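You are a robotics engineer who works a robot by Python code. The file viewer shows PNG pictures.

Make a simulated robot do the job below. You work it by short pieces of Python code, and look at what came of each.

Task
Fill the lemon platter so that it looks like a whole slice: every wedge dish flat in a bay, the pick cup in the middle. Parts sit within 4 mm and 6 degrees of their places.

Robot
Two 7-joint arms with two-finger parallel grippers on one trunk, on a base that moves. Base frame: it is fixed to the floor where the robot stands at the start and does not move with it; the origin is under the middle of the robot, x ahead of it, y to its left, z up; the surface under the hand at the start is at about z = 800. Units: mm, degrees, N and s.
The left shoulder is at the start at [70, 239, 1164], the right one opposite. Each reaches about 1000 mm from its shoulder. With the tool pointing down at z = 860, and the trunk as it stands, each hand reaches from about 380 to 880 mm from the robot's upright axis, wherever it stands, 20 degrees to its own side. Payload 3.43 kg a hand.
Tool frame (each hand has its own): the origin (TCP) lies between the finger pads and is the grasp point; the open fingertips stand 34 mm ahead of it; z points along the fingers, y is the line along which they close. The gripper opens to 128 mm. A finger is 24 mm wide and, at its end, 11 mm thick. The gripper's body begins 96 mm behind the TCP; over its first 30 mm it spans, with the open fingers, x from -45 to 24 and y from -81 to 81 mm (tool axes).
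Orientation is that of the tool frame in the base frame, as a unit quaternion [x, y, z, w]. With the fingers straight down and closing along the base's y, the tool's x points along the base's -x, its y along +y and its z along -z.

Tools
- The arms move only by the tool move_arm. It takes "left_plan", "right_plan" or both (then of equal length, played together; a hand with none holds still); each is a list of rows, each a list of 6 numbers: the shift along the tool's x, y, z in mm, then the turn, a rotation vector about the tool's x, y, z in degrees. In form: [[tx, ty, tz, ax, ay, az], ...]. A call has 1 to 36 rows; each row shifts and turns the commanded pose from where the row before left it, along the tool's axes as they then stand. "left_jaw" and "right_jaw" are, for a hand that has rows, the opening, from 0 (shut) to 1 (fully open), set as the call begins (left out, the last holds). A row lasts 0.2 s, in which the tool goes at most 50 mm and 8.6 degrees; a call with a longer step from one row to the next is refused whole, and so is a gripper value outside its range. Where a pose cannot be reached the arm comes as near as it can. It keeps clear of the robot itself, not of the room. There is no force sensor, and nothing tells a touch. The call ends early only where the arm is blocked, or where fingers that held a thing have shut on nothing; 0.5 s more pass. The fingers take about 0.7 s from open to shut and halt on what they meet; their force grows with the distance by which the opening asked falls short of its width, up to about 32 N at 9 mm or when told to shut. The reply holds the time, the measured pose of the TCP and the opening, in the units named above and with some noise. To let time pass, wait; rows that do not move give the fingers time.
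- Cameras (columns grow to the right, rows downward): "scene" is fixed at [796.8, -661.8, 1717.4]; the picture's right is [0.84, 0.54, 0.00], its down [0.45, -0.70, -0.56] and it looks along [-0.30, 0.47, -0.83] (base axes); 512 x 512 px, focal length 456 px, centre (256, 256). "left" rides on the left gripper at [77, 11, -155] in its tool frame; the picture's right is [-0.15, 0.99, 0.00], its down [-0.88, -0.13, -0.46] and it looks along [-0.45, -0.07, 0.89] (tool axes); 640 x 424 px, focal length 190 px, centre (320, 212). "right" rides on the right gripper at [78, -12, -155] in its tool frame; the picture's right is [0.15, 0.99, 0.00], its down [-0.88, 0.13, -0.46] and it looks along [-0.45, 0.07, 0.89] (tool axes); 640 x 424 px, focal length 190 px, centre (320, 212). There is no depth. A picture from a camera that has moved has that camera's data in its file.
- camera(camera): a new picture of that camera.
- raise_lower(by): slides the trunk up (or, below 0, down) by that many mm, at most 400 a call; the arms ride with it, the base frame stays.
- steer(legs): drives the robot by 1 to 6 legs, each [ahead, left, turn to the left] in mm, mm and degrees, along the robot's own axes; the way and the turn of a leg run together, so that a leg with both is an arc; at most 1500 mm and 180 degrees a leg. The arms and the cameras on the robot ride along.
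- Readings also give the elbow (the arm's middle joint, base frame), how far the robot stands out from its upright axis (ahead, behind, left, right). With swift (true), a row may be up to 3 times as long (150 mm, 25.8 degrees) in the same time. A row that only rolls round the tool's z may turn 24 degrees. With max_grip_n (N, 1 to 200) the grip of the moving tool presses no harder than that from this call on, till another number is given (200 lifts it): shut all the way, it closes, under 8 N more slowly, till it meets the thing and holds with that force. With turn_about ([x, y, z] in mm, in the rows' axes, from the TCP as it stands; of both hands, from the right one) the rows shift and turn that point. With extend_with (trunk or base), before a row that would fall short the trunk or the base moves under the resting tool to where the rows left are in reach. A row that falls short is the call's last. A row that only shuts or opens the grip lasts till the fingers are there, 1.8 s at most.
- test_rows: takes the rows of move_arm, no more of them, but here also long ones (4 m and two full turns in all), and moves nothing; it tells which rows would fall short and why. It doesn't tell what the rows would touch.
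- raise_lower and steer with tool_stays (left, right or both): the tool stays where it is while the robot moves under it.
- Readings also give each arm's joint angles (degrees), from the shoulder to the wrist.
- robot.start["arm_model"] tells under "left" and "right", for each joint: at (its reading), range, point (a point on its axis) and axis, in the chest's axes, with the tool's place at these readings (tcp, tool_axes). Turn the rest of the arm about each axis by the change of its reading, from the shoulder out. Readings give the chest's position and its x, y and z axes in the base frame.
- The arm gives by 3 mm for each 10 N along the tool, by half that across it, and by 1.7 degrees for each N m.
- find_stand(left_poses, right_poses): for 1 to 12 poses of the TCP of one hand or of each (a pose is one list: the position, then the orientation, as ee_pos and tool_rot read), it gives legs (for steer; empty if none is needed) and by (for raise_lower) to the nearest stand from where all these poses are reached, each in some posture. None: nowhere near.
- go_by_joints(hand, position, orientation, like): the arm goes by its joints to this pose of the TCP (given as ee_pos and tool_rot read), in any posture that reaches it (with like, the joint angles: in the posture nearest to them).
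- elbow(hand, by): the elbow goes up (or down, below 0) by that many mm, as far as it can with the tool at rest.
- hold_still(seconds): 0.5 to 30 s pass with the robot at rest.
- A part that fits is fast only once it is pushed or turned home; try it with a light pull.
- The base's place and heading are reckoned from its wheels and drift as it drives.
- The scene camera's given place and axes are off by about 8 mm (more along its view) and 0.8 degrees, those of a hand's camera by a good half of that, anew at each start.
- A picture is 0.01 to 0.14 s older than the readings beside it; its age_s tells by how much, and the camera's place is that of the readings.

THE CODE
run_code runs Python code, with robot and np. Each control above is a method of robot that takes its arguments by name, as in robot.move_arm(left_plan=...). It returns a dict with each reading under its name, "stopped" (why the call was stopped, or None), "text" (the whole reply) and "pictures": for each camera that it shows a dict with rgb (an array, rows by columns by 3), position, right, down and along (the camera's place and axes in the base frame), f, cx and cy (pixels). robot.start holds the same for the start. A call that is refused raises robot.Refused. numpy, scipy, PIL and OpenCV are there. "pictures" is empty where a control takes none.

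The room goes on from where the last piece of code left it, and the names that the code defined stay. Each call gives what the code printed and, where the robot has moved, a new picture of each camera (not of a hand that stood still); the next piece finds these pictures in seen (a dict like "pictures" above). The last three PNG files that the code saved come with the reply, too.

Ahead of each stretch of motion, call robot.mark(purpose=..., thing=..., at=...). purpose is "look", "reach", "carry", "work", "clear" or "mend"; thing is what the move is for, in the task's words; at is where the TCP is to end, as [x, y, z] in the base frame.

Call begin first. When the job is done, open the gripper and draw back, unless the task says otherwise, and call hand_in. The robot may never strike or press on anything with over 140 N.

Request:
begin()

```text
The code runs in /workdir/runs/start0.
clock: 0.0
left_ee_pos: [519.4, 64.0, 1111.1]
left_tool_rot: [-0.002, 1.0, 0.0, 0.0]
left_finger_gap: 128.1
left_joint angles: [108.0, 25.2, -83.7, 107.2, -70.3, 98.2, -95.6]
left_elbow: [449.9, 390.0, 1289.9]
right_ee_pos: [428.1, -354.0, 1053.3]
right_tool_rot: [-0.001, 1.0, 0.002, -0.001]
right_finger_gap: 128.2
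right_joint angles: [-20.1, 128.4, 22.5, 129.5, -62.3, 66.3, -132.0]
right_elbow: [193.1, -569.5, 1413.4]
trunk travel left (down, up): [-644.0, 296.0]
robot x, y, heading: [2.9, 1.4, -0.2]
stands out: [565.0, 299.0, 458.0, 656.0]
chest position: [4.5, -1.1, 1163.1]
chest axes: [[1.0, 0.0, -0.0035], [0.0, 1.0, 0.001], [0.0035, -0.001, 1.0]]
at 0 s; pictures: scene, right, left
```

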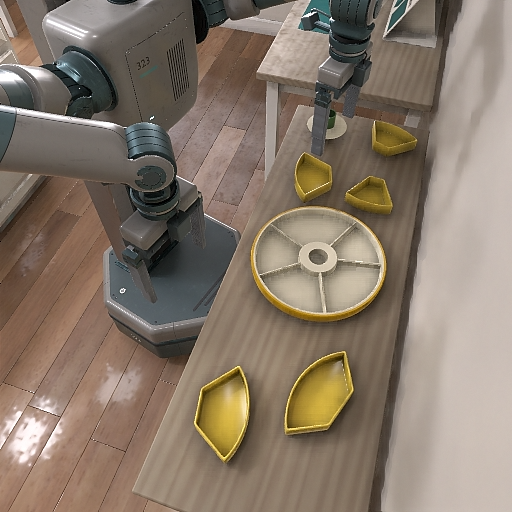

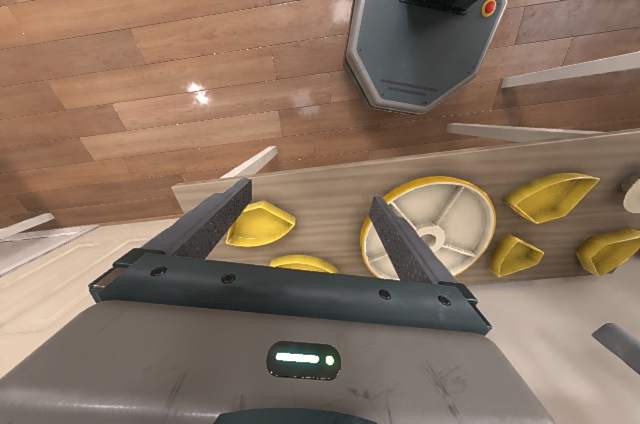

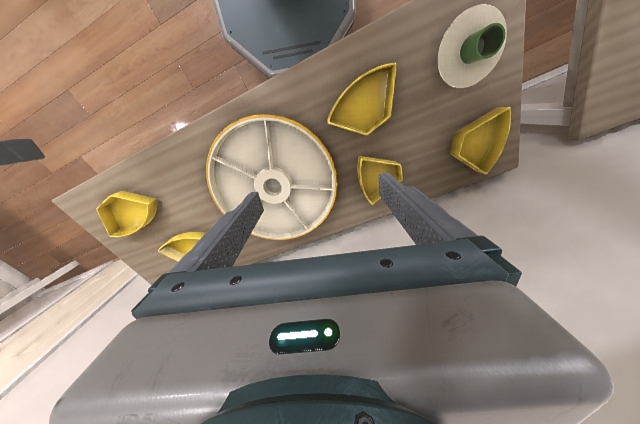

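```python
import cv2, os
from PIL import Image
print(robot.start.keys())
P=robot.start['pictures']
for k,v in P.items():
    print(k,{a:(b if a!='rgb' else b.shape) for a,b in v.items()})
print(robot.start['arm_model'])
print(robot.start['text'])
def up(img,box,s,name):
    x0,y0,x1,y1=box
    im=Image.fromarray(img[y0:y1,x0:x1]).resize(((x1-x0)*s,(y1-y0)*s),Image.BICUBIC)
    im.save(name)
up(P['scene']['rgb'],(230,90,450,340),5,'a.png')
up(P['scene']['rgb'],(170,320,390,490),5,'b.png')
up(P['left']['rgb'],(190,0,540,260),4,'c.png')
print(os.listdir('.'))
```

```text
dict_keys(['stopped', 'text', 'clock', 'left_ee_pos', 'left_tool_rot', 'left_finger_gap', 'left_joint angles', 'left_elbow', 'right_ee_pos', 'right_tool_rot', 'right_finger_gap', 'right_joint angles', 'right_elbow', 'trunk travel left (down, up)', 'robot x, y, heading', 'stands out', 'chest position', 'chest axes', 'pictures', 'arm_model'])
scene {'position': array([ 796.8, -661.8, 1717.4]), 'right': array([0.8425, 0.5388, 0.    ]), 'down': array([ 0.446 , -0.6974, -0.5611]), 'along': array([-0.3023,  0.4727, -0.8278]), 'f': 456.5, 'cx': 256.0, 'cy': 256.0, 'age_s': 0.05, 'rgb': (512, 512, 3)}
right {'position': array([ 352.6, -365.5, 1208.8]), 'right': array([-0.1467,  0.9892,  0.002 ]), 'down': array([0.8808, 0.1297, 0.4554]), 'along': array([ 0.4502,  0.0686, -0.8903]), 'f': 189.7, 'cx': 320.0, 'cy': 212.0, 'age_s': 0.037, 'rgb': (424, 640, 3)}
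left {'position': array([ 441.3,   75.1, 1264.4]), 'right': array([1.456e-01, 9.893e-01, 4.000e-04]), 'down': array([ 0.8814, -0.1298,  0.4541]), 'along': array([ 0.4494, -0.0657, -0.8909]), 'f': 189.7, 'cx': 320.0, 'cy': 212.0, 'age_s': 0.04, 'rgb': (424, 640, 3)}
{'left': {'at': [107.97, 25.18, -83.66, 107.2, -70.3, 98.16, -95.58], 'range': [[-66.0, 170.0], [-23.0, 147.0], [-147.0, 147.0], [2.0, 144.0], [-164.0, 164.0], [-115.0, 115.0], [-172.0, 172.0]], 'point': [[65.9, 164.5, 0.4], [65.9, 240.6, 0.3], [176.4, 295.3, 36.6], [446.3, 393.7, 128.8], [487.1, 292.2, 155.4], [509.2, 66.8, 188.3], [509.5, 66.7, 133.3]], 'axis': [[0.0, -1.0, 0.001], [-0.3118, 0.001, 0.9502], [-0.8599, -0.4258, -0.2817], [0.3545, -0.1009, -0.9296], [-0.0967, 0.9849, -0.1438], [0.9951, 0.0986, 0.0061], [-0.0063, 0.0012, 1.0]], 'slides': [False, False, False, False, False, False, False], 'tcp': [510.7, 66.5, -47.7], 'tool_axes': [[-1.0, -0.0014, -0.0063], [-0.0014, 1.0, -0.0012], [0.0063, -0.0012, -1.0]]}, 'right': {'at': [-20.1, 128.43, 22.47, 129.54, -62.29, 66.33, -131.96], 'range': [[-66.0, 170.0], [-23.0, 147.0], [-147.0, 147.0], [2.0, 144.0], [-164.0, 164.0], [-115.0, 115.0], [-172.0, 172.0]], 'point': [[65.9, -162.1, 0.8], [65.9, -238.3, 0.8], [93.1, -338.9, 76.0], [188.2, -565.9, 250.5], [279.9, -507.2, 221.6], [420.4, -351.3, 130.5], [420.7, -351.3, 75.5]], 'axis': [[0.0, -1.0, 0.001], [-0.9403, 0.0003, 0.3403], [0.2115, -0.7828, 0.5853], [-0.113, 0.5752, 0.8102], [0.6141, 0.6814, -0.3982], [-0.7441, 0.6681, -0.0042], [0.0055, -0.0001, -1.0]], 'slides': [False, False, False, False, False, False, False], 'tcp': [421.7, -351.3, -105.5], 'tool_axes': [[-1.0, -0.0007, -0.0055], [-0.0007, 1.0, -0.0001], [0.0055, -0.0001, -1.0]]}}
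clock: 0.0
left_ee_pos: [519.4, 64.0, 1111.1]
left_tool_rot: [-0.002, 1.0, 0.0, 0.0]
left_finger_gap: 128.1
left_joint angles: [108.0, 25.2, -83.7, 107.2, -70.3, 98.2, -95.6]
left_elbow: [449.9, 390.0, 1289.9]
right_ee_pos: [428.1, -354.0, 1053.3]
right_tool_rot: [-0.001, 1.0, 0.002, -0.001]
right_finger_gap: 128.2
right_joint angles: [-20.1, 128.4, 22.5, 129.5, -62.3, 66.3, -132.0]
right_elbow: [193.1, -569.5, 1413.4]
trunk travel left (down, up): [-644.0, 296.0]
robot x, y, heading: [2.9, 1.4, -0.2]
stands out: [565.0, 299.0, 458.0, 656.0]
chest position: [4.5, -1.1, 1163.1]
chest axes: [[1.0, 0.0, -0.0035], [0.0, 1.0, 0.001], [0.0035, -0.001, 1.0]]
['now.json', '.link', '.new', 'a.png', '.mark', 'c.png', '.shown', 'printed.txt', 'pics', 'b.png']
at 0 s; pictures: a.png, b.png, c.png
```

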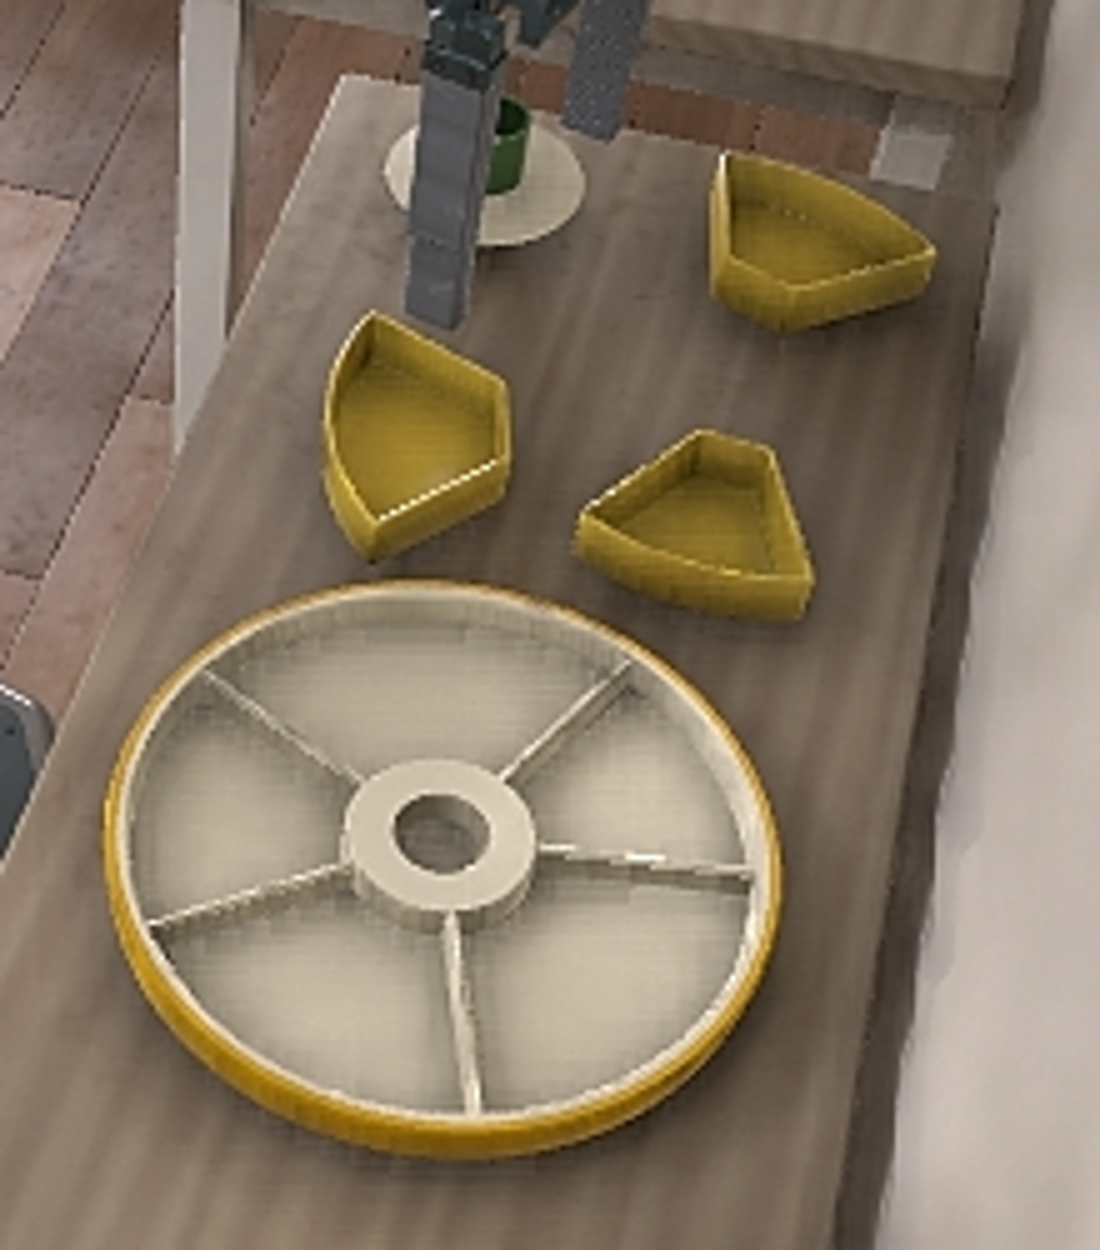

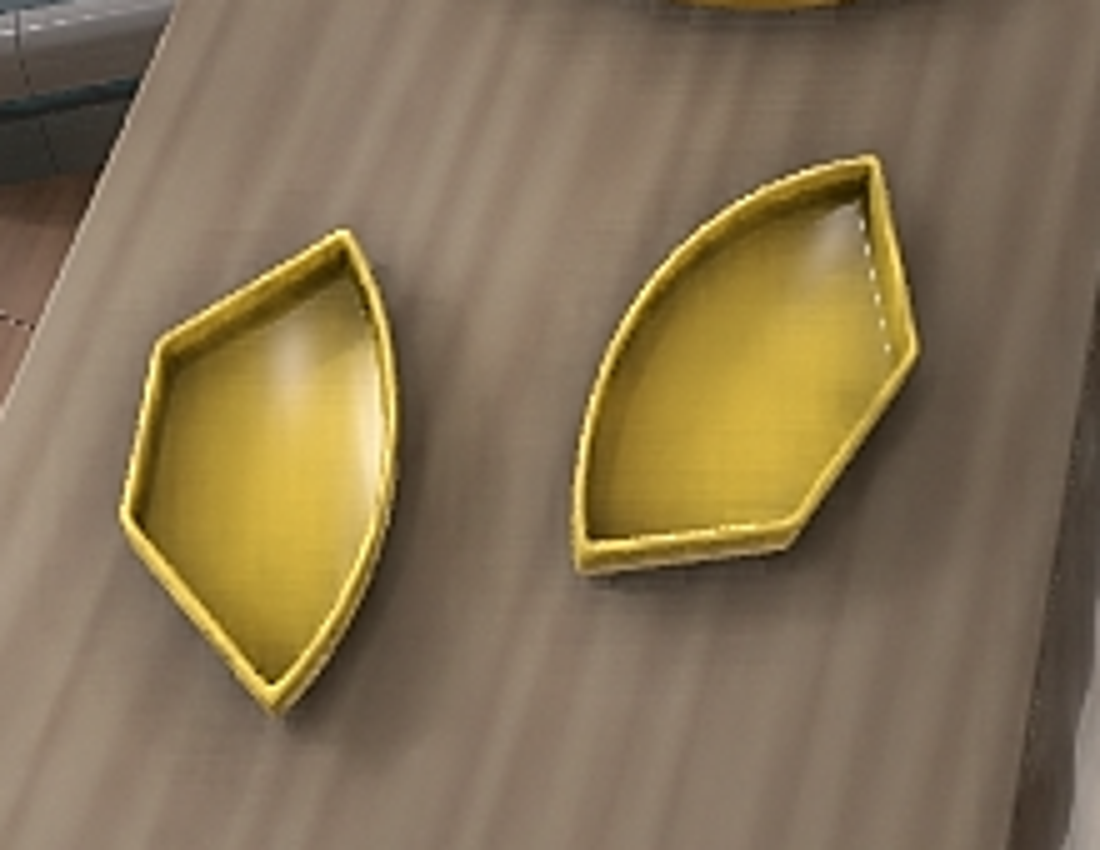

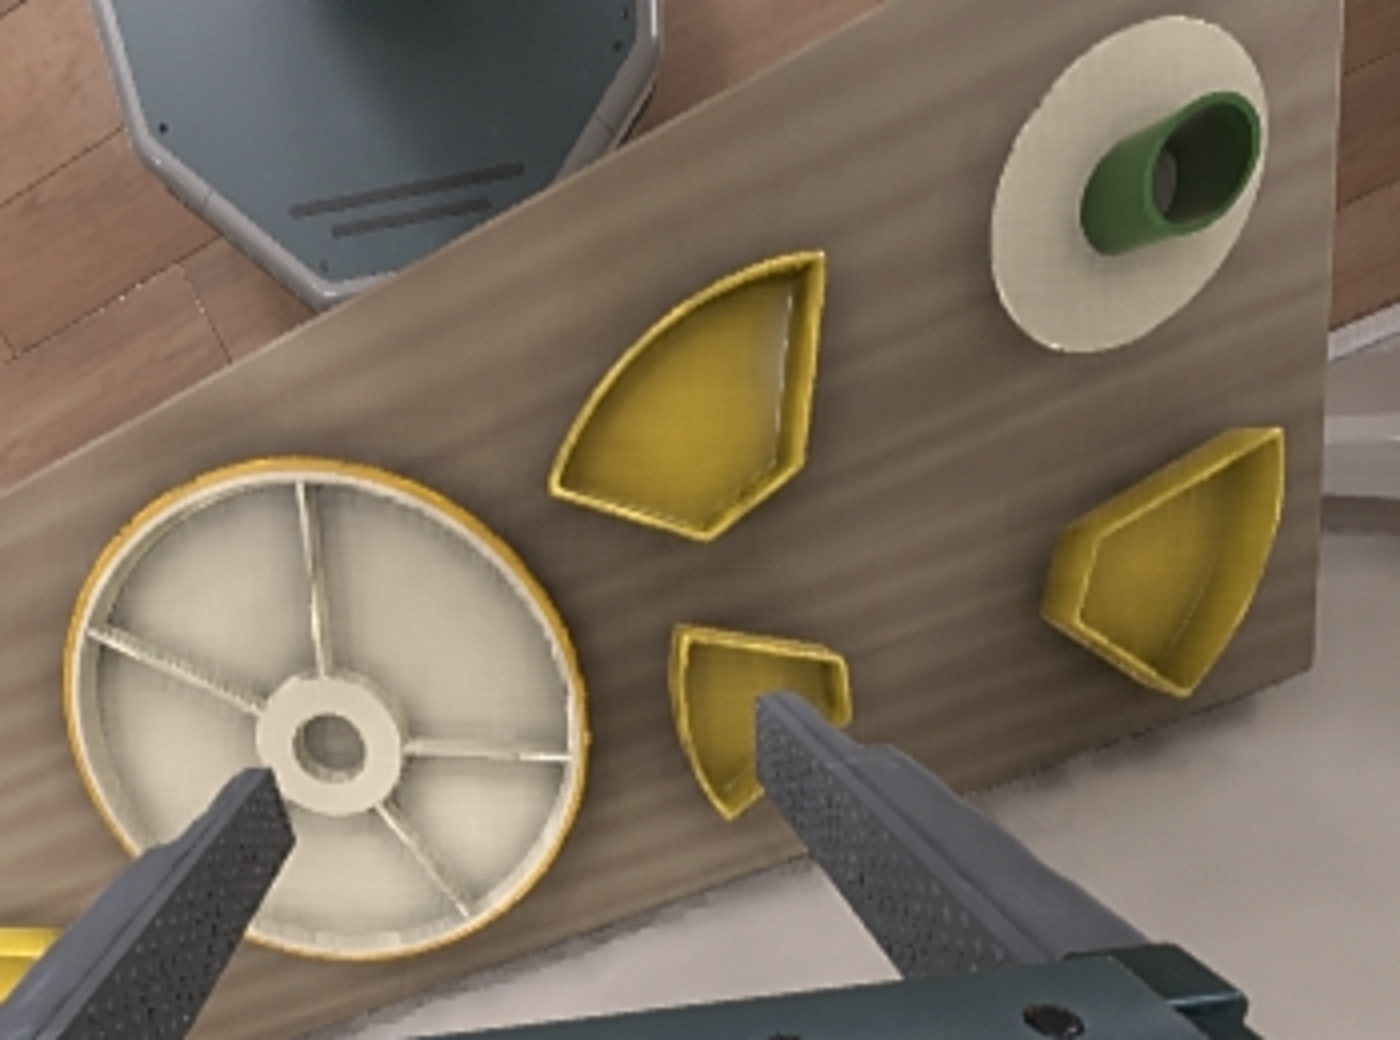

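```python
from scipy.spatial.transform import Rotation as Rot
def grab(cam,n=6):
    ims=[];ps=[]
    for i in range(n):
        r=robot.camera(camera=cam)
        p=r['pictures'][cam]; ims.append(p['rgb'].astype(float)); ps.append(p)
    q=dict(ps[-1]); q['rgb']=np.clip(np.mean(ims,0)+.5,0,255).astype(np.uint8); q['flt']=np.mean(ims,0)
    for k in ['position','right','down','along']:
        q[k]=np.mean([p[k] for p in ps],0)
    q['r']=r; q['std']=np.std(ims,0).mean()
    return q
S0={c:grab(c) for c in ['scene','left','right']}
for c in S0: print(c,S0[c]['std'],S0[c]['position'],S0[c]['along'])
print(S0['left']['r'])
def proj(c,X):
    d=np.asarray(X,float)-c['position']
    z=d@c['along']
    return np.stack([c['cx']+c['f']*(d@c['right'])/z, c['cy']+c['f']*(d@c['down'])/z],-1)
def ray(c,u):
    u=np.asarray(u,float)
    return ((u[...,0:1]-c['cx'])/c['f'])*c['right']+((u[...,1:2]-c['cy'])/c['f'])*c['down']+c['along']
def bp(c,u,z):
    d=ray(c,u); t=(z-c['position'][2])/d[...,2:3]
    return c['position']+t*d
def rect(c,z,x0,x1,y0,y1,s):
    # picture: up = +x, left = +y
    xs=np.arange(x1,x0,-1/s); ys=np.arange(y1,y0,-1/s)
    X,Y=np.meshgrid(xs,ys,indexing='ij')
    u=proj(c,np.stack([X,Y,np.full_like(X,z)],-1)).astype(np.float32)
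    return cv2.remap(c['rgb'],u[...,0]-.5,u[...,1]-.5,cv2.INTER_CUBIC)
for c,n in zip(S0,'abc'):
    Image.fromarray(rect(S0[c],830,200,900,-700,600,1.1)).save(n+'.png')
```

```text
scene 0.6785136955782826 [ 796.8 -661.8 1717.4] [-0.3023  0.4727 -0.8278]
left 5.710056234192596 [ 441.3   75.1 1264.4] [ 0.4494 -0.0657 -0.8909]
right 2.7144799250729754 [ 352.6 -365.5 1208.8] [ 0.4502  0.0686 -0.8903]
{'stopped': None, 'text': 'taken', 'taken': '', 'pictures': {'left': {'position': array([ 441.3,   75.1, 1264.4]), 'right': array([1.456e-01, 9.893e-01, 4.000e-04]), 'down': array([ 0.8814, -0.1298,  0.4541]), 'along': array([ 0.4494, -0.0657, -0.8909]), 'f': 189.7, 'cx': 320.0, 'cy': 212.0, 'age_s': 0.04, 'rgb': array([[[169, 131, 104],
        [168, 128, 101],
        [170, 128, 102],
        ...,
        [131, 115,  98],
        [130, 114,  98],
        [133, 116, 100]],

       [[168, 130, 103],
        [169, 129, 103],
        [170, 129, 103],
        ...,
        [133, 116, 100],
        [133, 117, 100],
        [134, 117, 101]],

       [[169, 129, 103],
        [169, 129, 103],
        [169, 128, 103],
        ...,
        [135, 119, 102],
        [135, 119, 102],
        [137, 120, 104]],

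       ...,

       [[239, 223, 214],
        [238, 222, 213],
        [237, 221, 212],
        ...,
        [164, 151, 140],
        [163, 149, 138],
        [162, 149, 138]],

       [[238, 222, 213],
        [239, 223, 214],
        [238, 222, 213],
        ...,
        [162, 149, 138],
        [163, 149, 138],
        [163, 150, 139]],

       [[236, 220, 211],
        [237, 220, 211],
        [238, 222, 213],
        ...,
        [163, 150, 139],
        [162, 149, 138],
        [160, 147, 136]]], shape=(424, 640, 3), dtype=uint8)}}}
at 0 s; pictures: a.png, b.png, c.png
```

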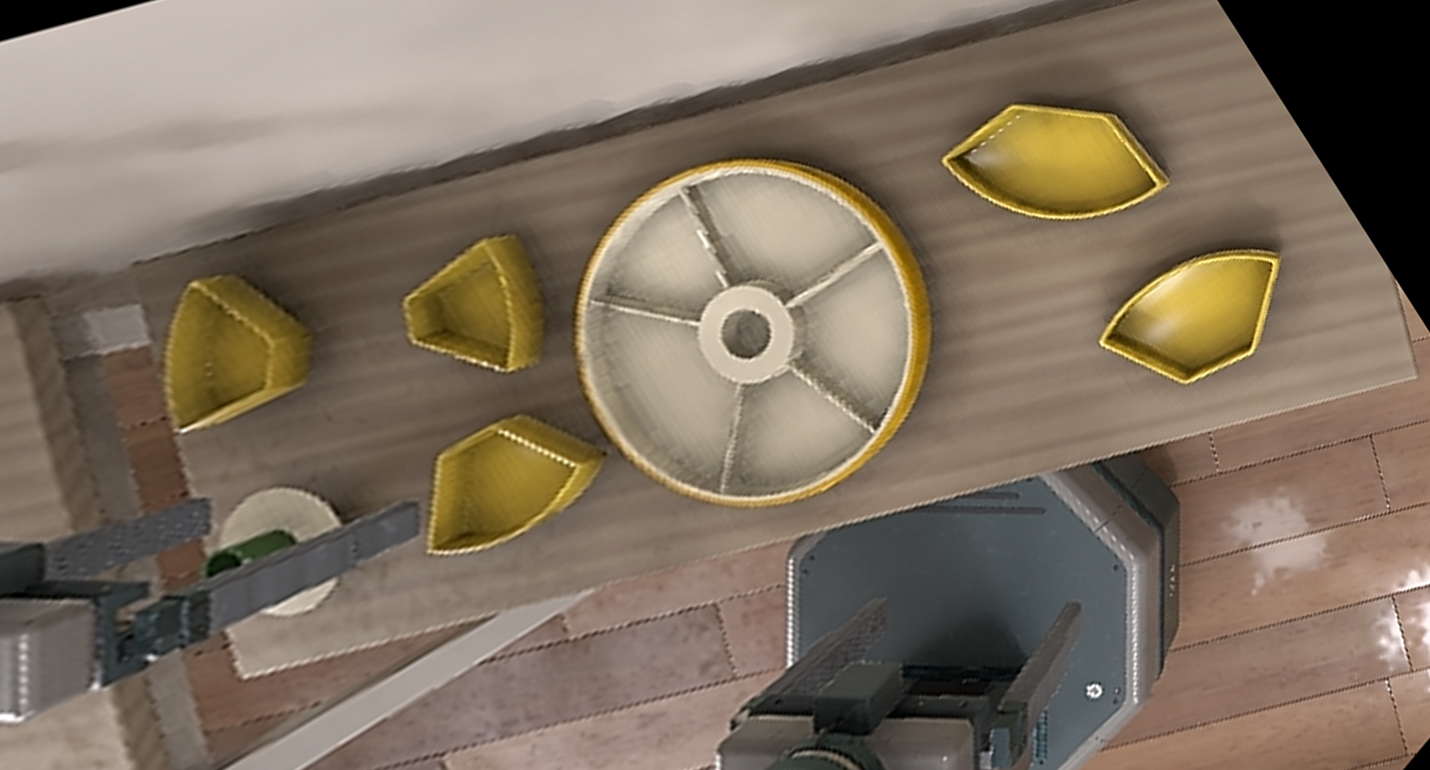

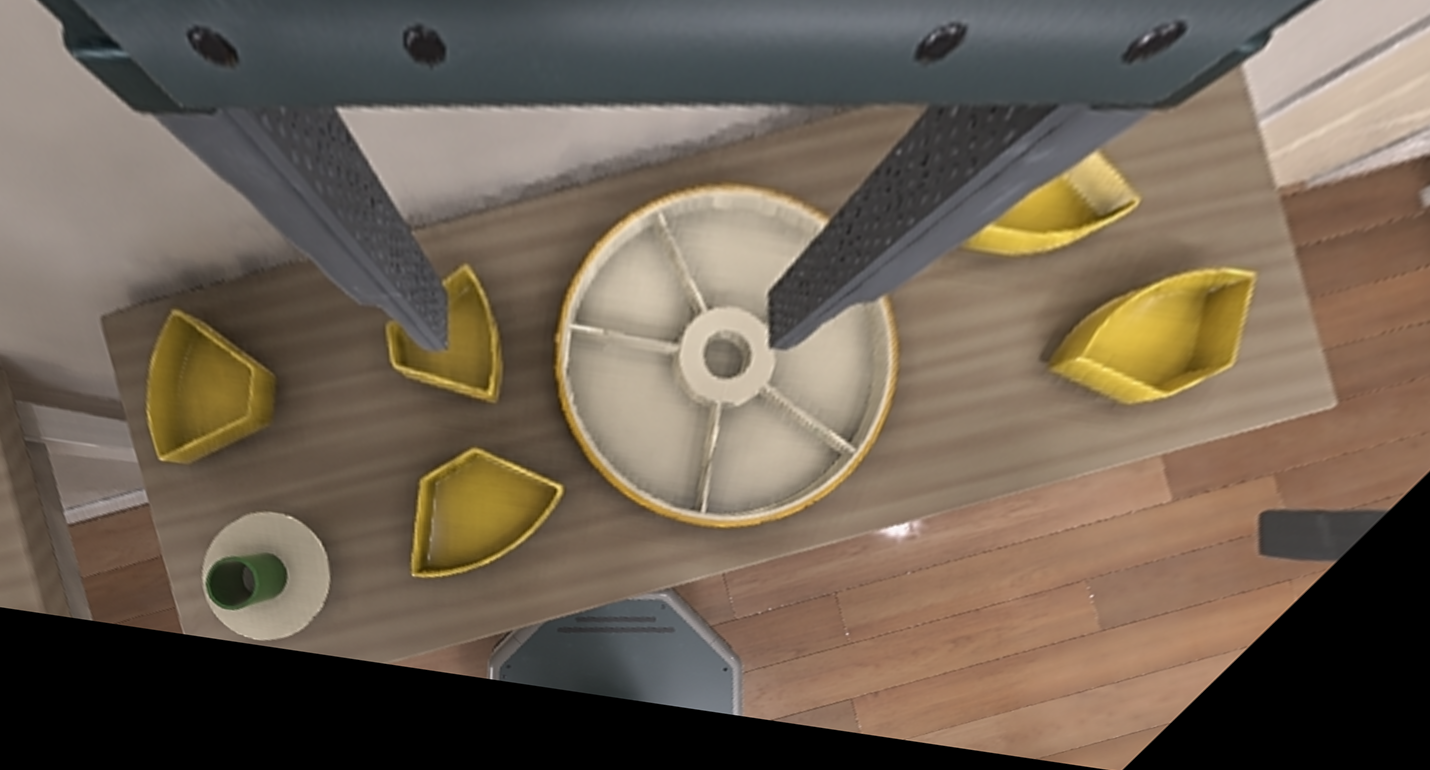

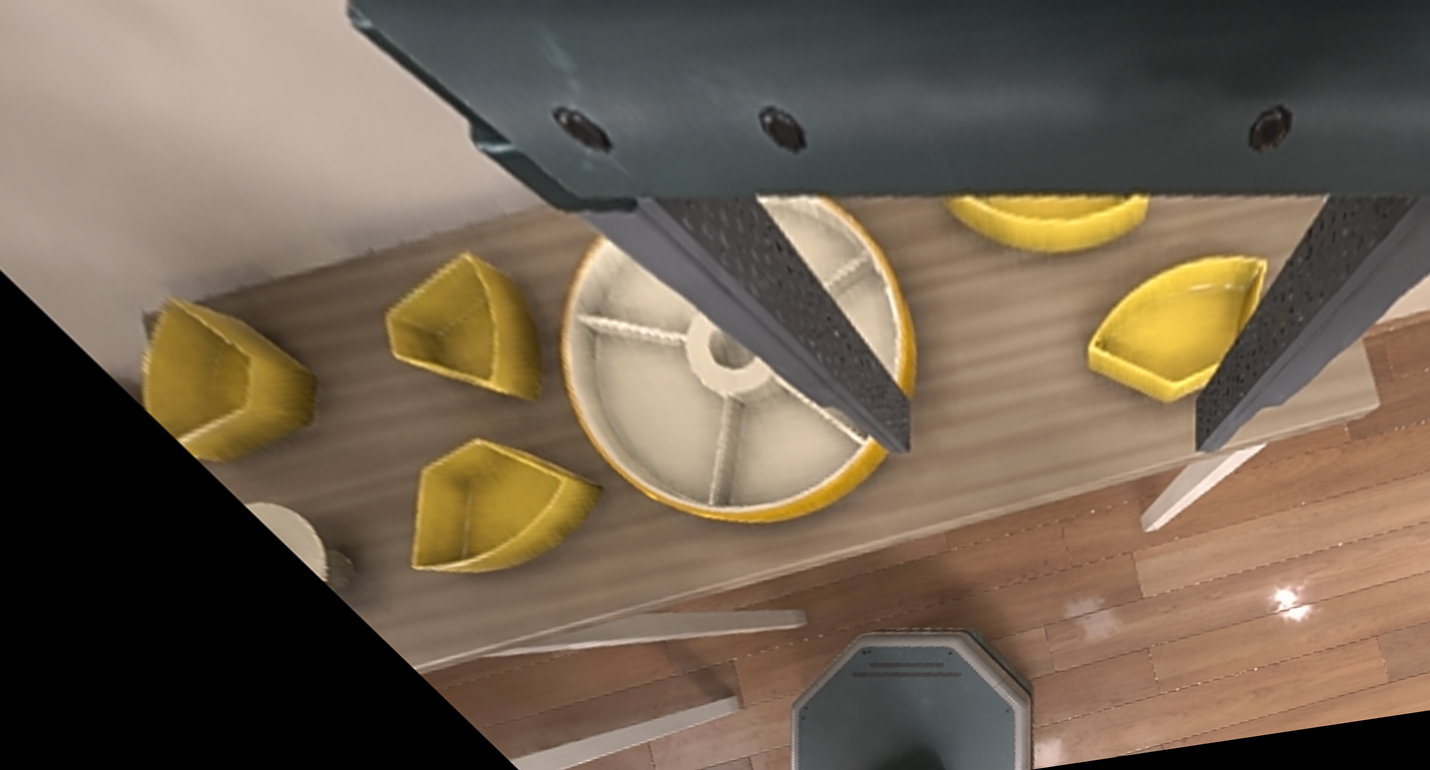

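```python
from PIL import ImageDraw
def zoom(c,box,s,name,pts=None,lines=None,grid=10,gain=1.0):
    x0,y0,x1,y1=box
    a=c['rgb'][y0:y1,x0:x1]
    if gain!=1: a=np.clip(a*gain,0,255).astype(np.uint8)
    im=Image.fromarray(a).resize(((x1-x0)*s,(y1-y0)*s),Image.BICUBIC)
    d=ImageDraw.Draw(im)
    if grid:
        for x in range(-(-x0//grid)*grid,x1,grid):
            d.line([((x-x0)*s,0),((x-x0)*s,8)],fill=(0,255,255)); d.text(((x-x0)*s+2,8),str(x),fill=(0,255,255))
        for y in range(-(-y0//grid)*grid,y1,grid):
            d.line([(0,(y-y0)*s),(8,(y-y0)*s)],fill=(0,255,255)); d.text((10,(y-y0)*s-5),str(y),fill=(0,255,255))
    if lines is not None:
        for L in lines:
            col=(255,0,0)
            if isinstance(L,tuple): L,col=L
            d.line([((u-x0)*s,(v-y0)*s) for u,v in L],fill=col,width=1)
    if pts is not None:
        for u,v in pts:
            X,Y=(u-x0)*s,(v-y0)*s
            d.ellipse([X-1.5,Y-1.5,X+1.5,Y+1.5],fill=(0,0,255))
    if name: im.save(name)
    return im
zoom(S0['right'],(350,160,640,290),5,'a.png')
zoom(S0['left'],(200,105,345,245),8,'b.png')
zoom(S0['scene'],(245,200,395,330),8,'c.png')
```

```text
at 0 s; pictures: a.png, b.png, c.png
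```

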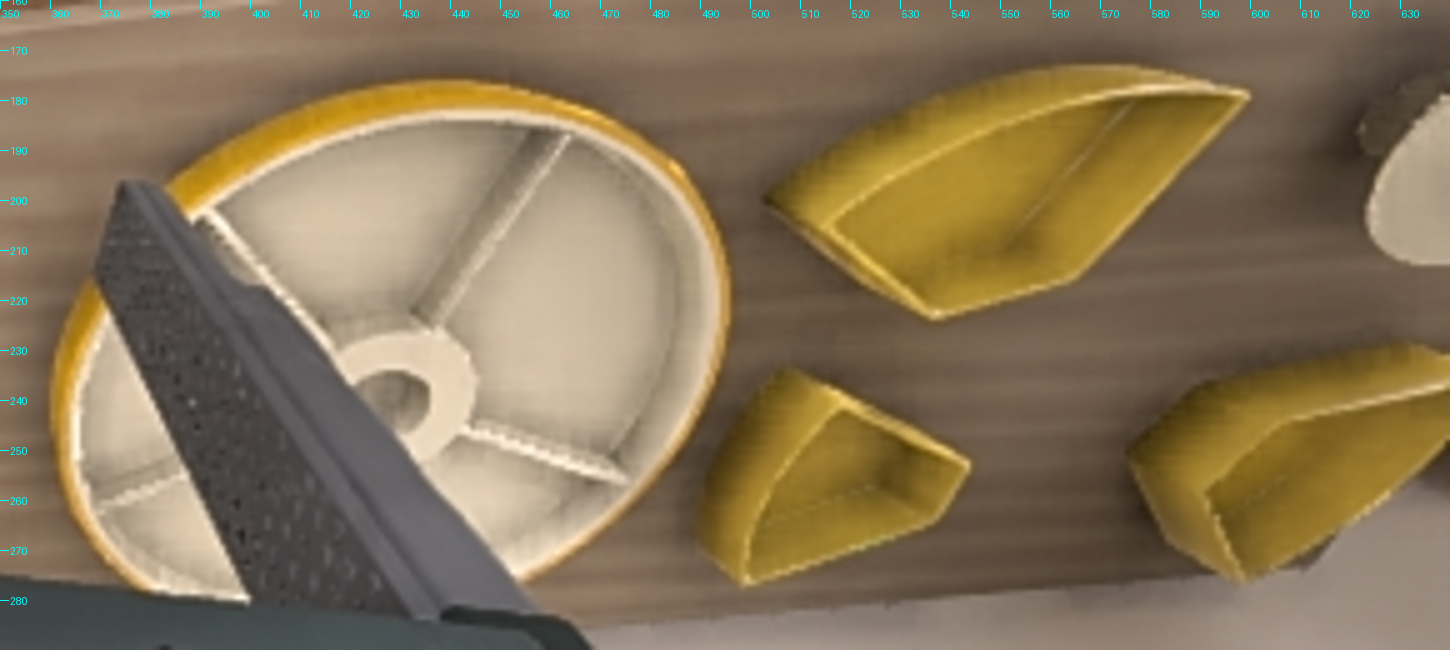

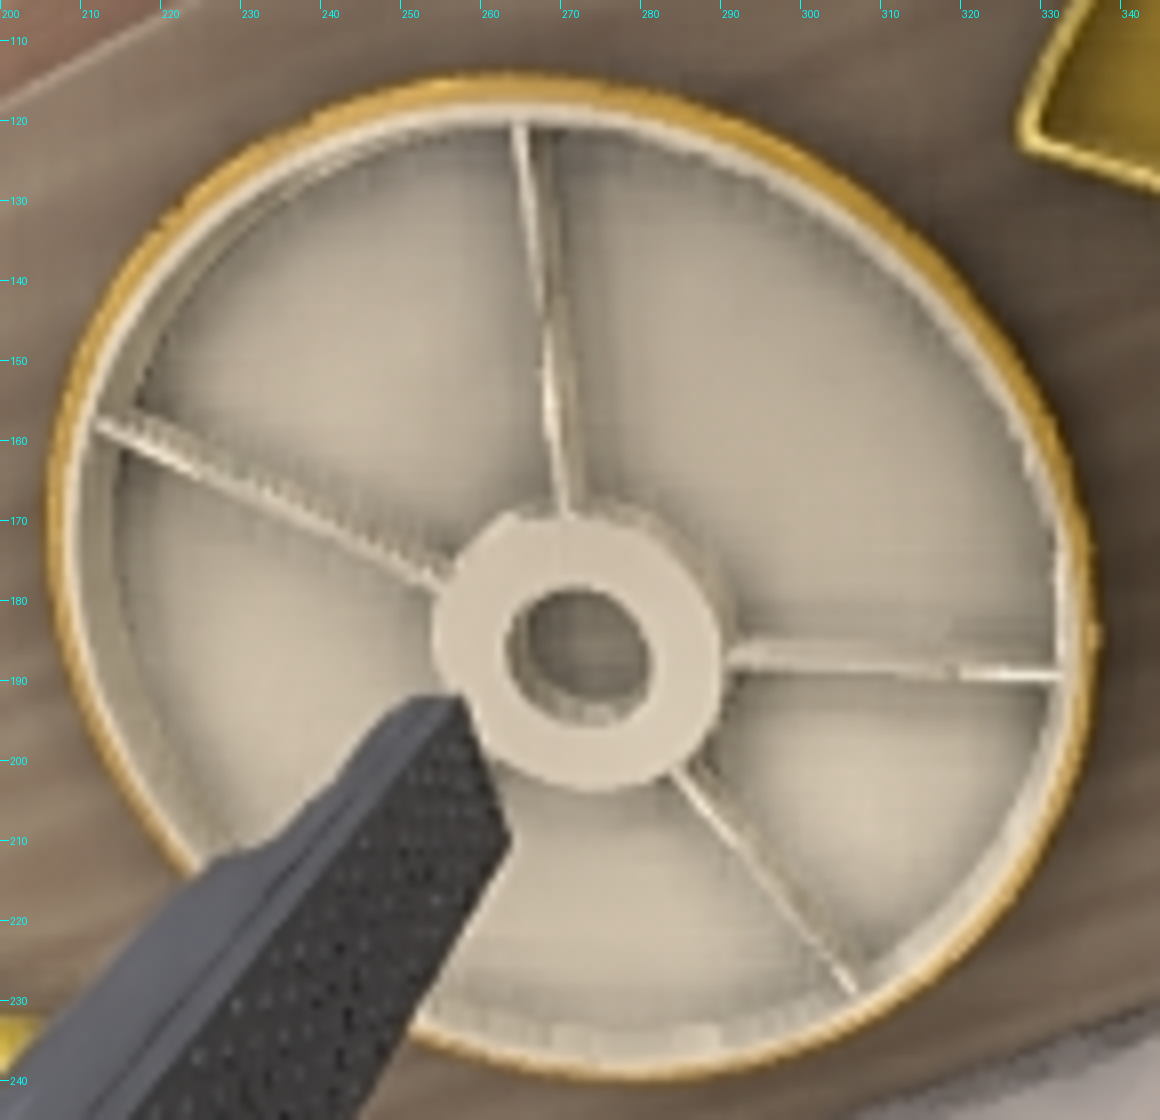

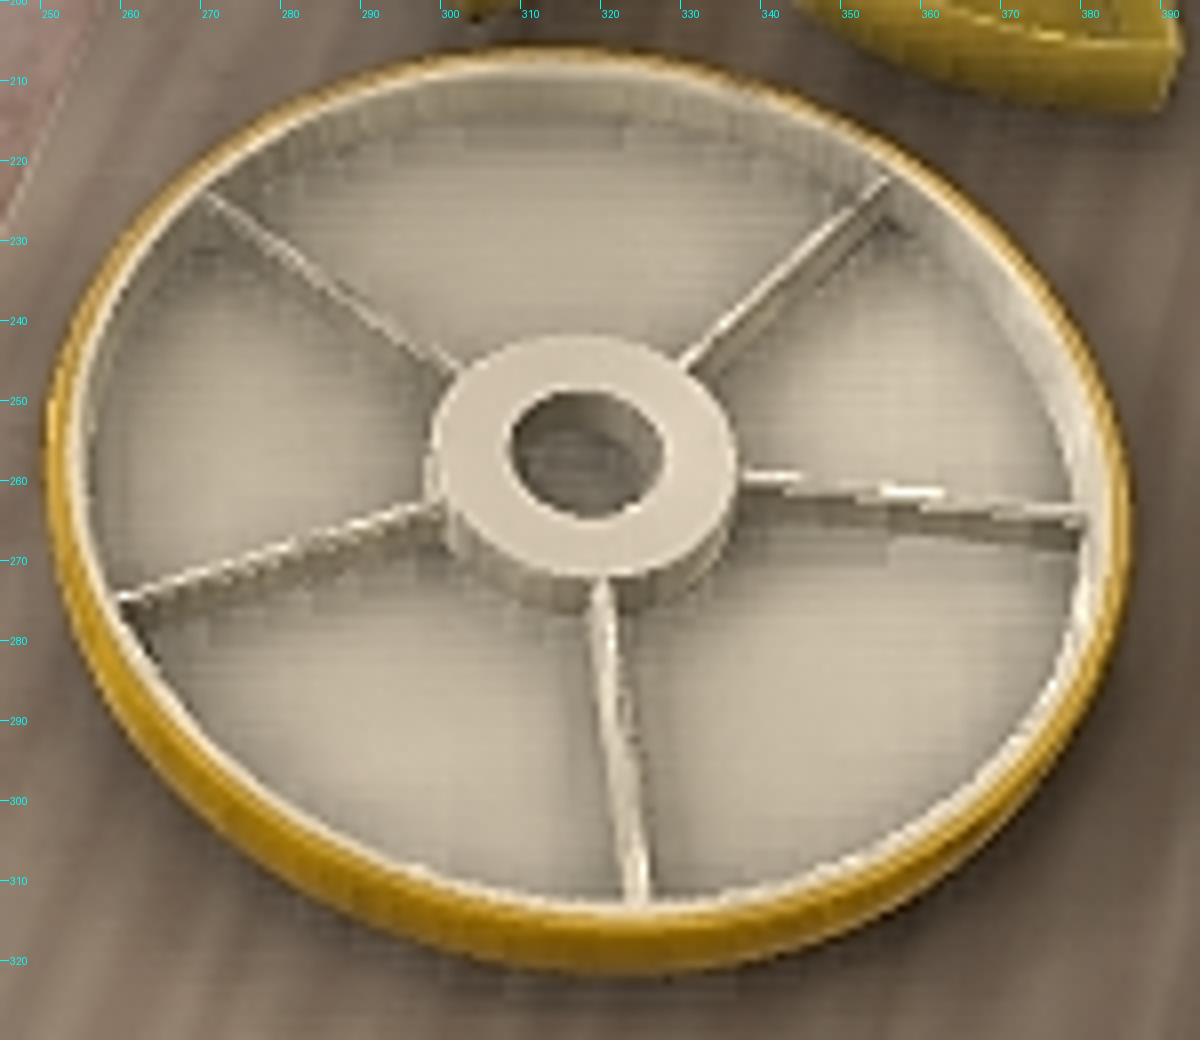

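```python
zoom(S0['left'],(40,175,280,295),6,'a.png')
zoom(S0['right'],(160,165,400,285),6,'b.png')
zoom(S0['left'],(350,0,535,215),6,'c.png')
```

```text
at 0 s; pictures: a.png, b.png, c.png
```

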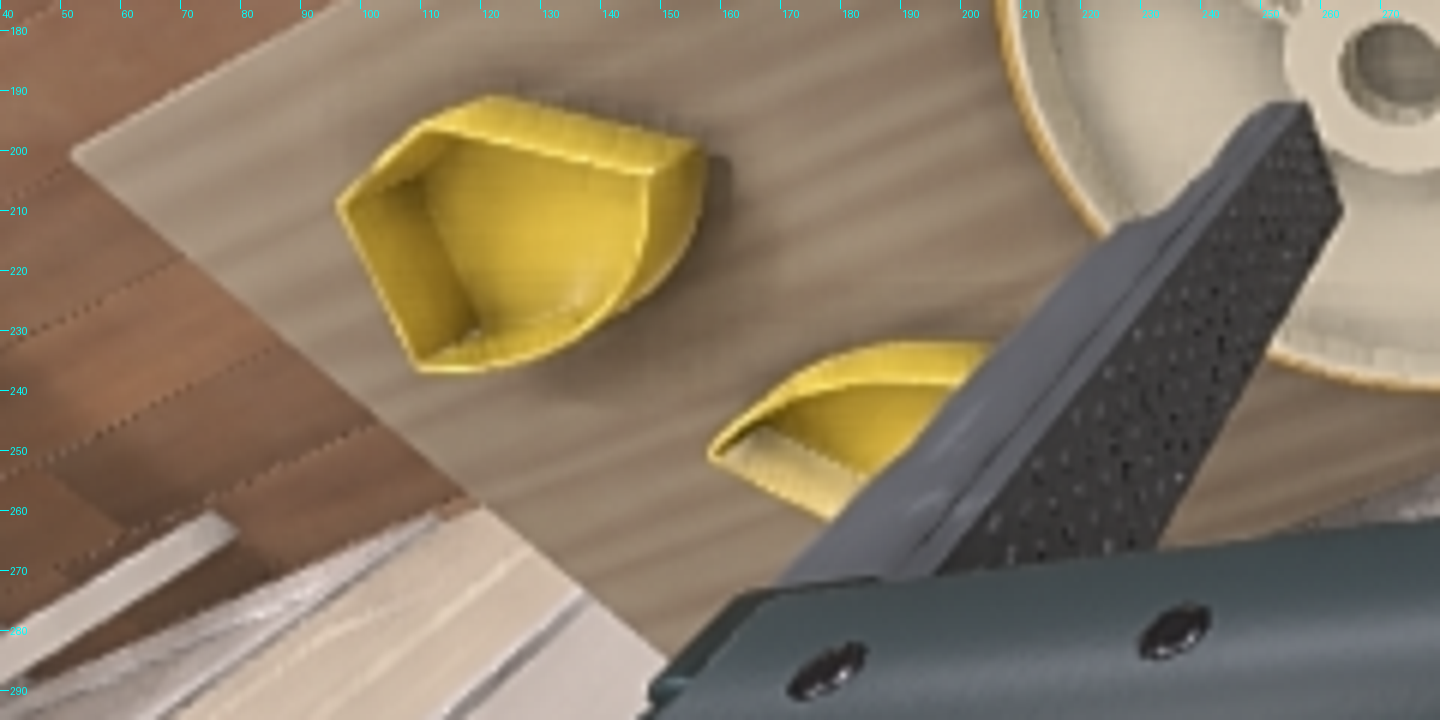

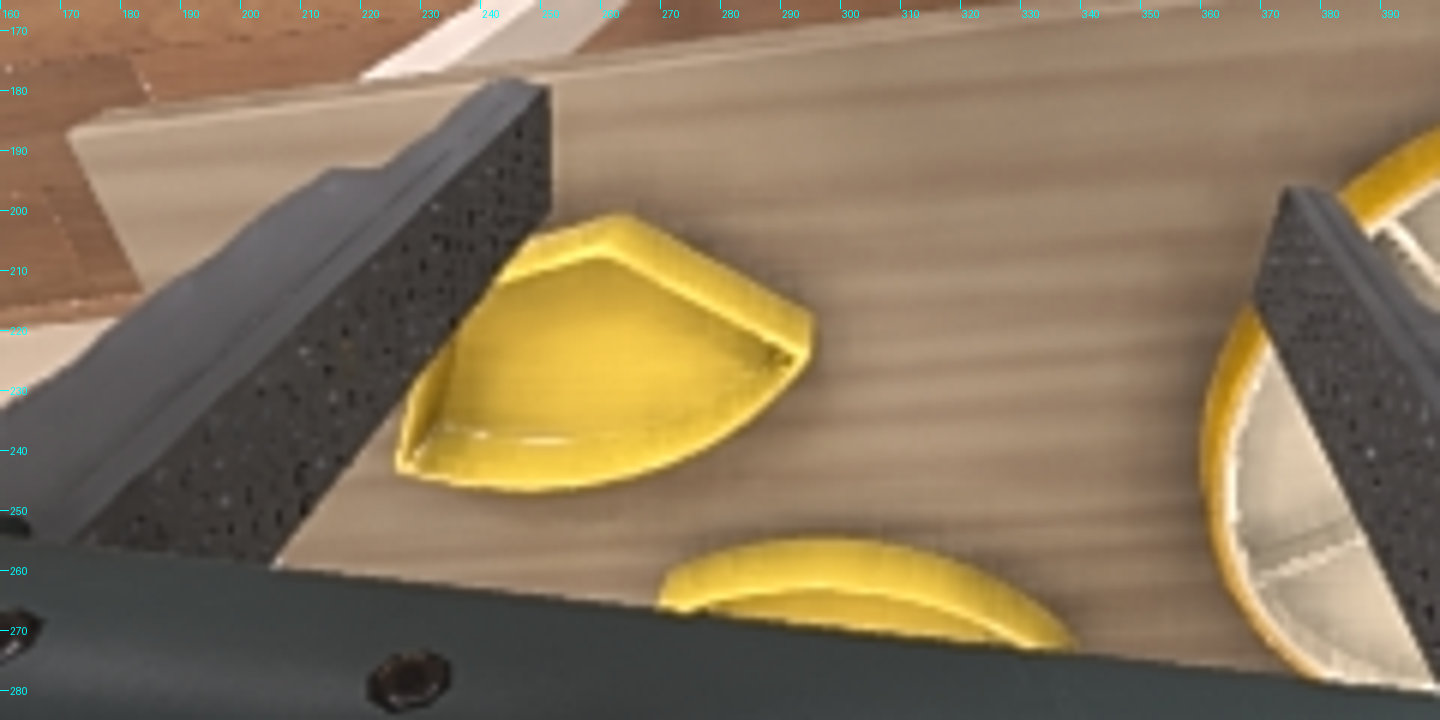

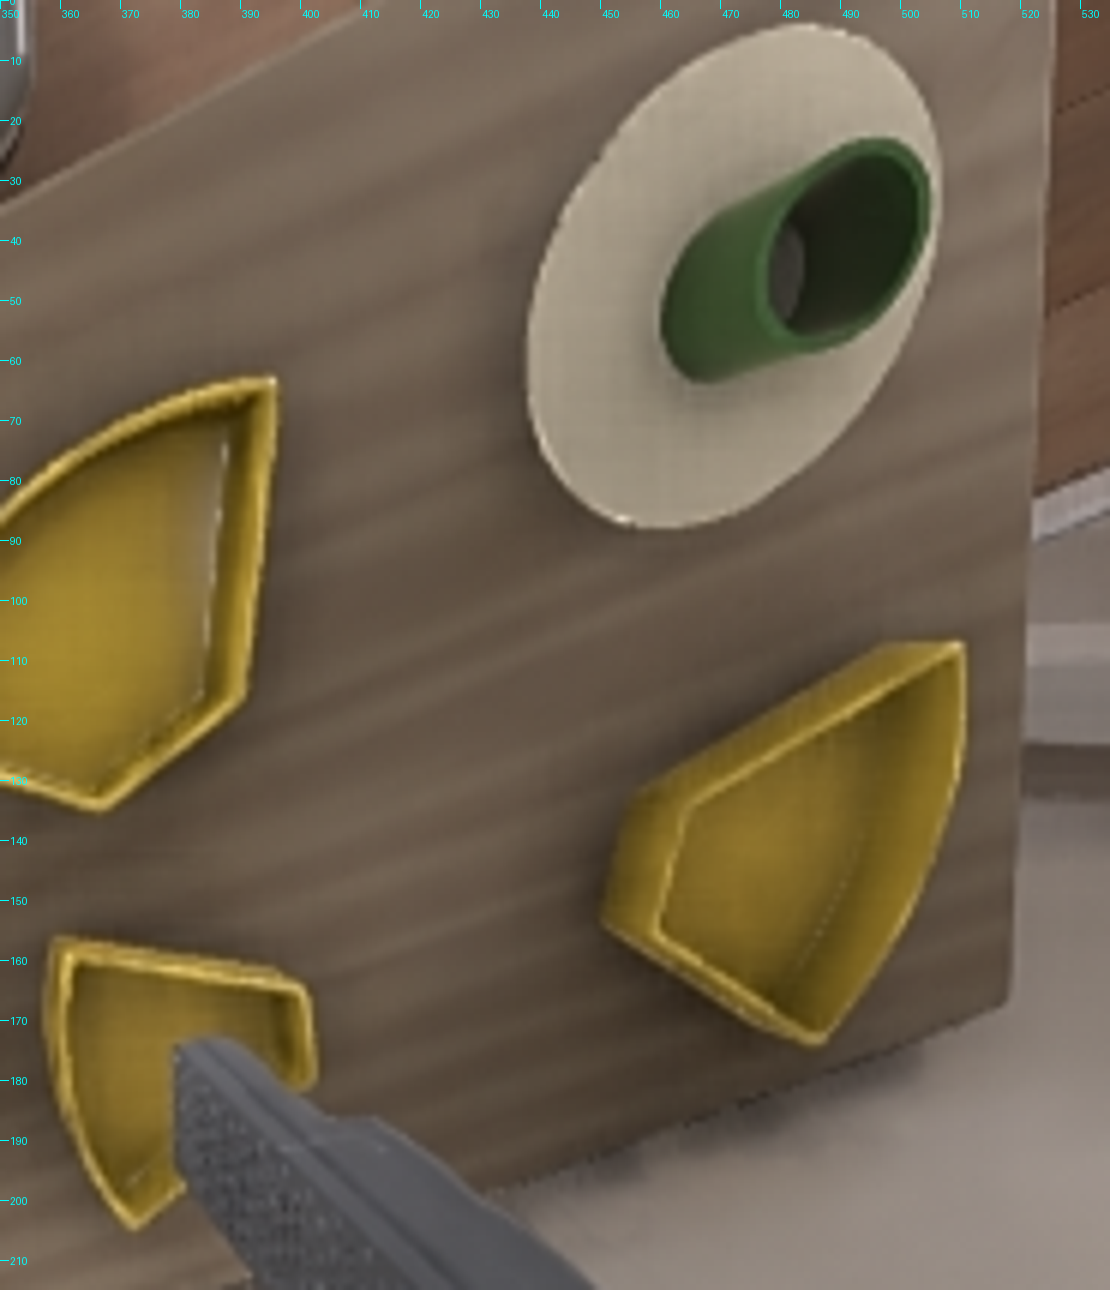

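```python
from scipy.optimize import least_squares
def cv(o,s,d): return {k:(o[0]+v[0]/s,o[1]+v[1]/s) for k,v in d.items()}
obs={'scene':{},'left':{},'right':{}}
obs['scene'].update(cv((230,90),5,dict(Co1=(374,316),Ci1=(505,382),Ci2=(505,458),Co2=(377,524),Do1=(582,514),Di1=(699,433),Di2=(768,448),Do2=(810,577),Eo1=(725,156),Ei1=(724,257),Ei2=(792,291),Eo2=(934,252),T2=(342,75))))
obs['scene'].update(cv((170,320),5,dict(Ao1=(344,234),Ai1=(160,349),Ai2=(127,514),Ao2=(275,697),Bo1=(872,160),Bi1=(912,350),Bi2=(793,526),Bo2=(582,546))))
obs['scene'].update(cv((245,200),8,dict(r0=(205,195),r1=(888,181),r2=(1085,519),r3=(638,903),r4=(115,600),H=(588,454))))
obs['scene']['T1']=(132.5,491.5)
obs['left'].update(cv((190,0),4,dict(Co1=(821,256),Ci1=(802,461),Ci2=(708,538),Co2=(554,489),Do1=(685,637),Di1=(842,660),Di2=(848,720),Do2=(729,815),Eo1=(1280,432),Ei1=(1097,540),Ei2=(1077,620),Eo2=(1186,694))))
obs['left'].update(cv((200,105),8,dict(r0=(520,122),r1=(1060,677),r2=(857,995),r4=(97,424),H=(578,656))))
obs['left'].update(cv((40,175),6,dict(Ao1=(648,172),Ai1=(425,128),Ai2=(340,205),Ao2=(418,369),Bo2=(712,457),T1=(70,154))))
obs['right'].update(cv((350,160),5,dict(Co1=(1246,95),Ci1=(1076,276),Ci2=(935,317),Co2=(829,223),Do1=(838,400),Di1=(968,463),Di2=(935,519),Do2=(746,582),Ei1=(1285,422),Ei2=(1205,489),Eo2=(1243,579),r0=(568,135),r1=(626,479),r3=(98,510),r4=(203,210))))
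obs['right'].update(cv((160,165),6,dict(Ao1=(806,354),Ai1=(607,250),Ao2=(400,467),T1=(68,134))))
fing={'left':[(257.5,192.0),(263.8,209.7),(379.0,174.2),(379.3,194.2)],'right':[(251.7,179.5),(252,200.3),(374.2,196.3),(368.8,214.3)]}
def Rc(c): 
    M=np.stack([c['right'],c['down'],c['along']],1); U,_,V=np.linalg.svd(M); return U@V
def corr(c,e):
    R=Rc(c); q=dict(c); q['position']=c['position']+R@e[:3]
    R2=R@Rot.from_rotvec(np.radians(e[3:6])).as_matrix()
    q['right'],q['down'],q['along']=R2.T; return q
mount={}
for h in ['left','right']:
    Rt=Rot.from_quat(robot.start[h+'_tool_rot']).as_matrix()
    print(h,Rt.T@(S0[h]['position']-robot.start[h+'_ee_pos']),(Rt.T@Rc(S0[h])).T.round(4))
    M=Rt.T@Rc(S0[h])
    mount[h]=dict(position=np.array([77,11,-155.] if h=='left' else [78,-12,-155.]),right=M[:,0],down=M[:,1],along=M[:,2],f=189.7,cx=320,cy=212)
    print(proj(mount[h],[[12,-64,34],[-12,-64,34],[12,64,34],[-12,64,34]]).round(1).tolist(),fing[h])
names=sorted(set(k for o in obs.values() for k in o))
def zc(n): return {'r':1,'H':2,'T':3}.get(n[0],0)
cams=['scene','left','right']
x0=np.concatenate([np.zeros(18),[835,820,822,800]]+[bp(S0['scene'],obs['scene'][n],830)[:2] for n in names])
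def res(x,usef=True):
    r=[];Z=x[18:22];XY=x[22:].reshape(-1,2)
    for i,c in enumerate(cams):
        e=x[6*i:6*i+6]; q=corr(S0[c],e)
        for n,u in obs[c].items():
            r+=list((proj(q,[*XY[names.index(n)],Z[zc(n)]])-u)/.5)
        r+=list(e/(np.array([6,6,10,.6,.6,.6]) if c=='scene' else np.array([3,3,5,.35,.35,.35])))
        if c!='scene' and usef:
            r+=list(((proj(corr(mount[c],e),[[12,-64,34],[-12,-64,34],[12,64,34],[-12,64,34]])-fing[c])/1.0).ravel())
    return np.array(r)
for uf in (False,True):
    s=least_squares(res,x0,loss='soft_l1',args=(uf,)); x=s.x
    sd=np.sqrt(np.diag(np.linalg.inv(s.jac.T@s.jac)))
    print(x[:18].reshape(3,6).round(2),x[18:22].round(1),sd[18:24].round(1),np.sqrt(np.mean(s.fun**2)))
PT={n:x[22:].reshape(-1,2)[i] for i,n in enumerate(names)}
for n in names: print(n,PT[n].round(1))
E0={c:x[6*i:6*i+6] for i,c in enumerate(cams)}
for k in range(5):
    d=PT['r%d'%k]-PT['H']; print(k,np.hypot(*d).round(1),np.degrees(np.arctan2(d[1],d[0])).round(1))
for D in 'ABCDE':
    a=PT[D+'o1']-PT[D+'i1'];b=PT[D+'o2']-PT[D+'i2']
    m=(a+b)
    print(D,'ang',np.degrees(np.arccos(a@b/np.hypot(*a)/np.hypot(*b))).round(1),'sides',np.hypot(*a).round(1),np.hypot(*b).round(1),'chords',np.hypot(*(PT[D+'o1']-PT[D+'o2'])).round(1),np.hypot(*(PT[D+'i1']-PT[D+'i2'])).round(1),'dir',np.degrees(np.arctan2(m[1],m[0])).round(1))
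```

```text
left [  78.05497538   11.41230995 -153.3       ] [[-1.495e-01  9.888e-01 -4.000e-04]
 [-8.809e-01 -1.334e-01 -4.541e-01]
 [-4.491e-01 -6.750e-02  8.909e-01]]
[[259.6, 194.6], [265.8, 214.3], [380.7, 177.1], [380.8, 198.6]] [(257.5, 192.0), (263.8, 209.7), (379.0, 174.2), (379.3, 194.2)]
right [  75.83312     -10.72688064 -155.39312064] [[ 0.1447  0.9895  0.0022]
 [-0.8801  0.1298 -0.4566]
 [-0.4521  0.0641  0.8897]]
[[261.0, 177.9], [260.9, 199.2], [381.8, 194.8], [375.6, 214.5]] [(251.7, 179.5), (252, 200.3), (374.2, 196.3), (368.8, 214.3)]
[[ 2.48 -0.16  0.52  0.53 -0.34 -0.58]
 [-0.5   3.55 -0.67 -0.2   0.08  0.02]
 [ 0.77 -4.68  0.28 -0.01 -0.06  0.03]] [824.6 821.4 823.4 789.4] [5.5 5.5 5.7 6.  4.3 3.7] 0.5482590152628157
[[ 5.4  -4.67 14.57  0.63 -0.32 -0.59]
 [ 1.41  2.92  0.11 -0.29  0.13  0.02]
 [ 8.61 -1.57  2.29 -0.02 -0.03  0.02]] [829.8 826.7 828.5 795.1] [1.9 1.8 2.5 2.5 1.7 1.7] 0.6086811058471814
Ai1 [ 547.7 -460.3]
Ai2 [ 575.  -518.1]
Ao1 [ 580.7 -382.5]
Ao2 [ 657.6 -539.8]
Bi1 [ 792.4 -301. ]
Bi2 [ 785.  -385.1]
Bo1 [ 743.6 -239.1]
Bo2 [ 723.4 -434.2]
Ci1 [468.7 219.9]
Ci2 [497.2 170.6]
Co1 [383.2 226.8]
Co2 [461.7  92.8]
Di1 [573.5 244.2]
Di2 [609.7 251.2]
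Do1 [547.8 156.2]
Do2 [664.1 179.7]
Ei1 [527.3 377.5]
Ei2 [570.1 374.1]
Eo1 [489.1 458.6]
Eo2 [623.9 445.8]
H [583.8 -59.8]
T1 [ 545.3 -669.5]
T2 [241.8 440.7]
r0 [439.3 -37.7]
r1 [611.6  83.5]
r2 [715.9   1.5]
r3 [ 667.2 -179.9]
r4 [ 496.3 -177.7]
0 146.3 171.3
1 145.9 79.0
2 145.5 24.9
3 146.2 -55.2
4 146.9 -126.6
A ang 81.8 sides 84.5 85.5 chords 175.1 63.9 dir 25.9
B ang 90.3 sides 78.8 78.8 chords 196.2 84.5 dir 173.4
C ang 70.1 sides 85.8 85.5 chords 155.3 56.9 dir -149.7
D ang 53.6 sides 91.7 89.9 chords 118.7 36.8 dir -79.8
E ang 62.1 sides 89.6 89.7 chords 135.4 42.9 dir 84.2
at 0 s; pictures: none, as the robot has not moved
```

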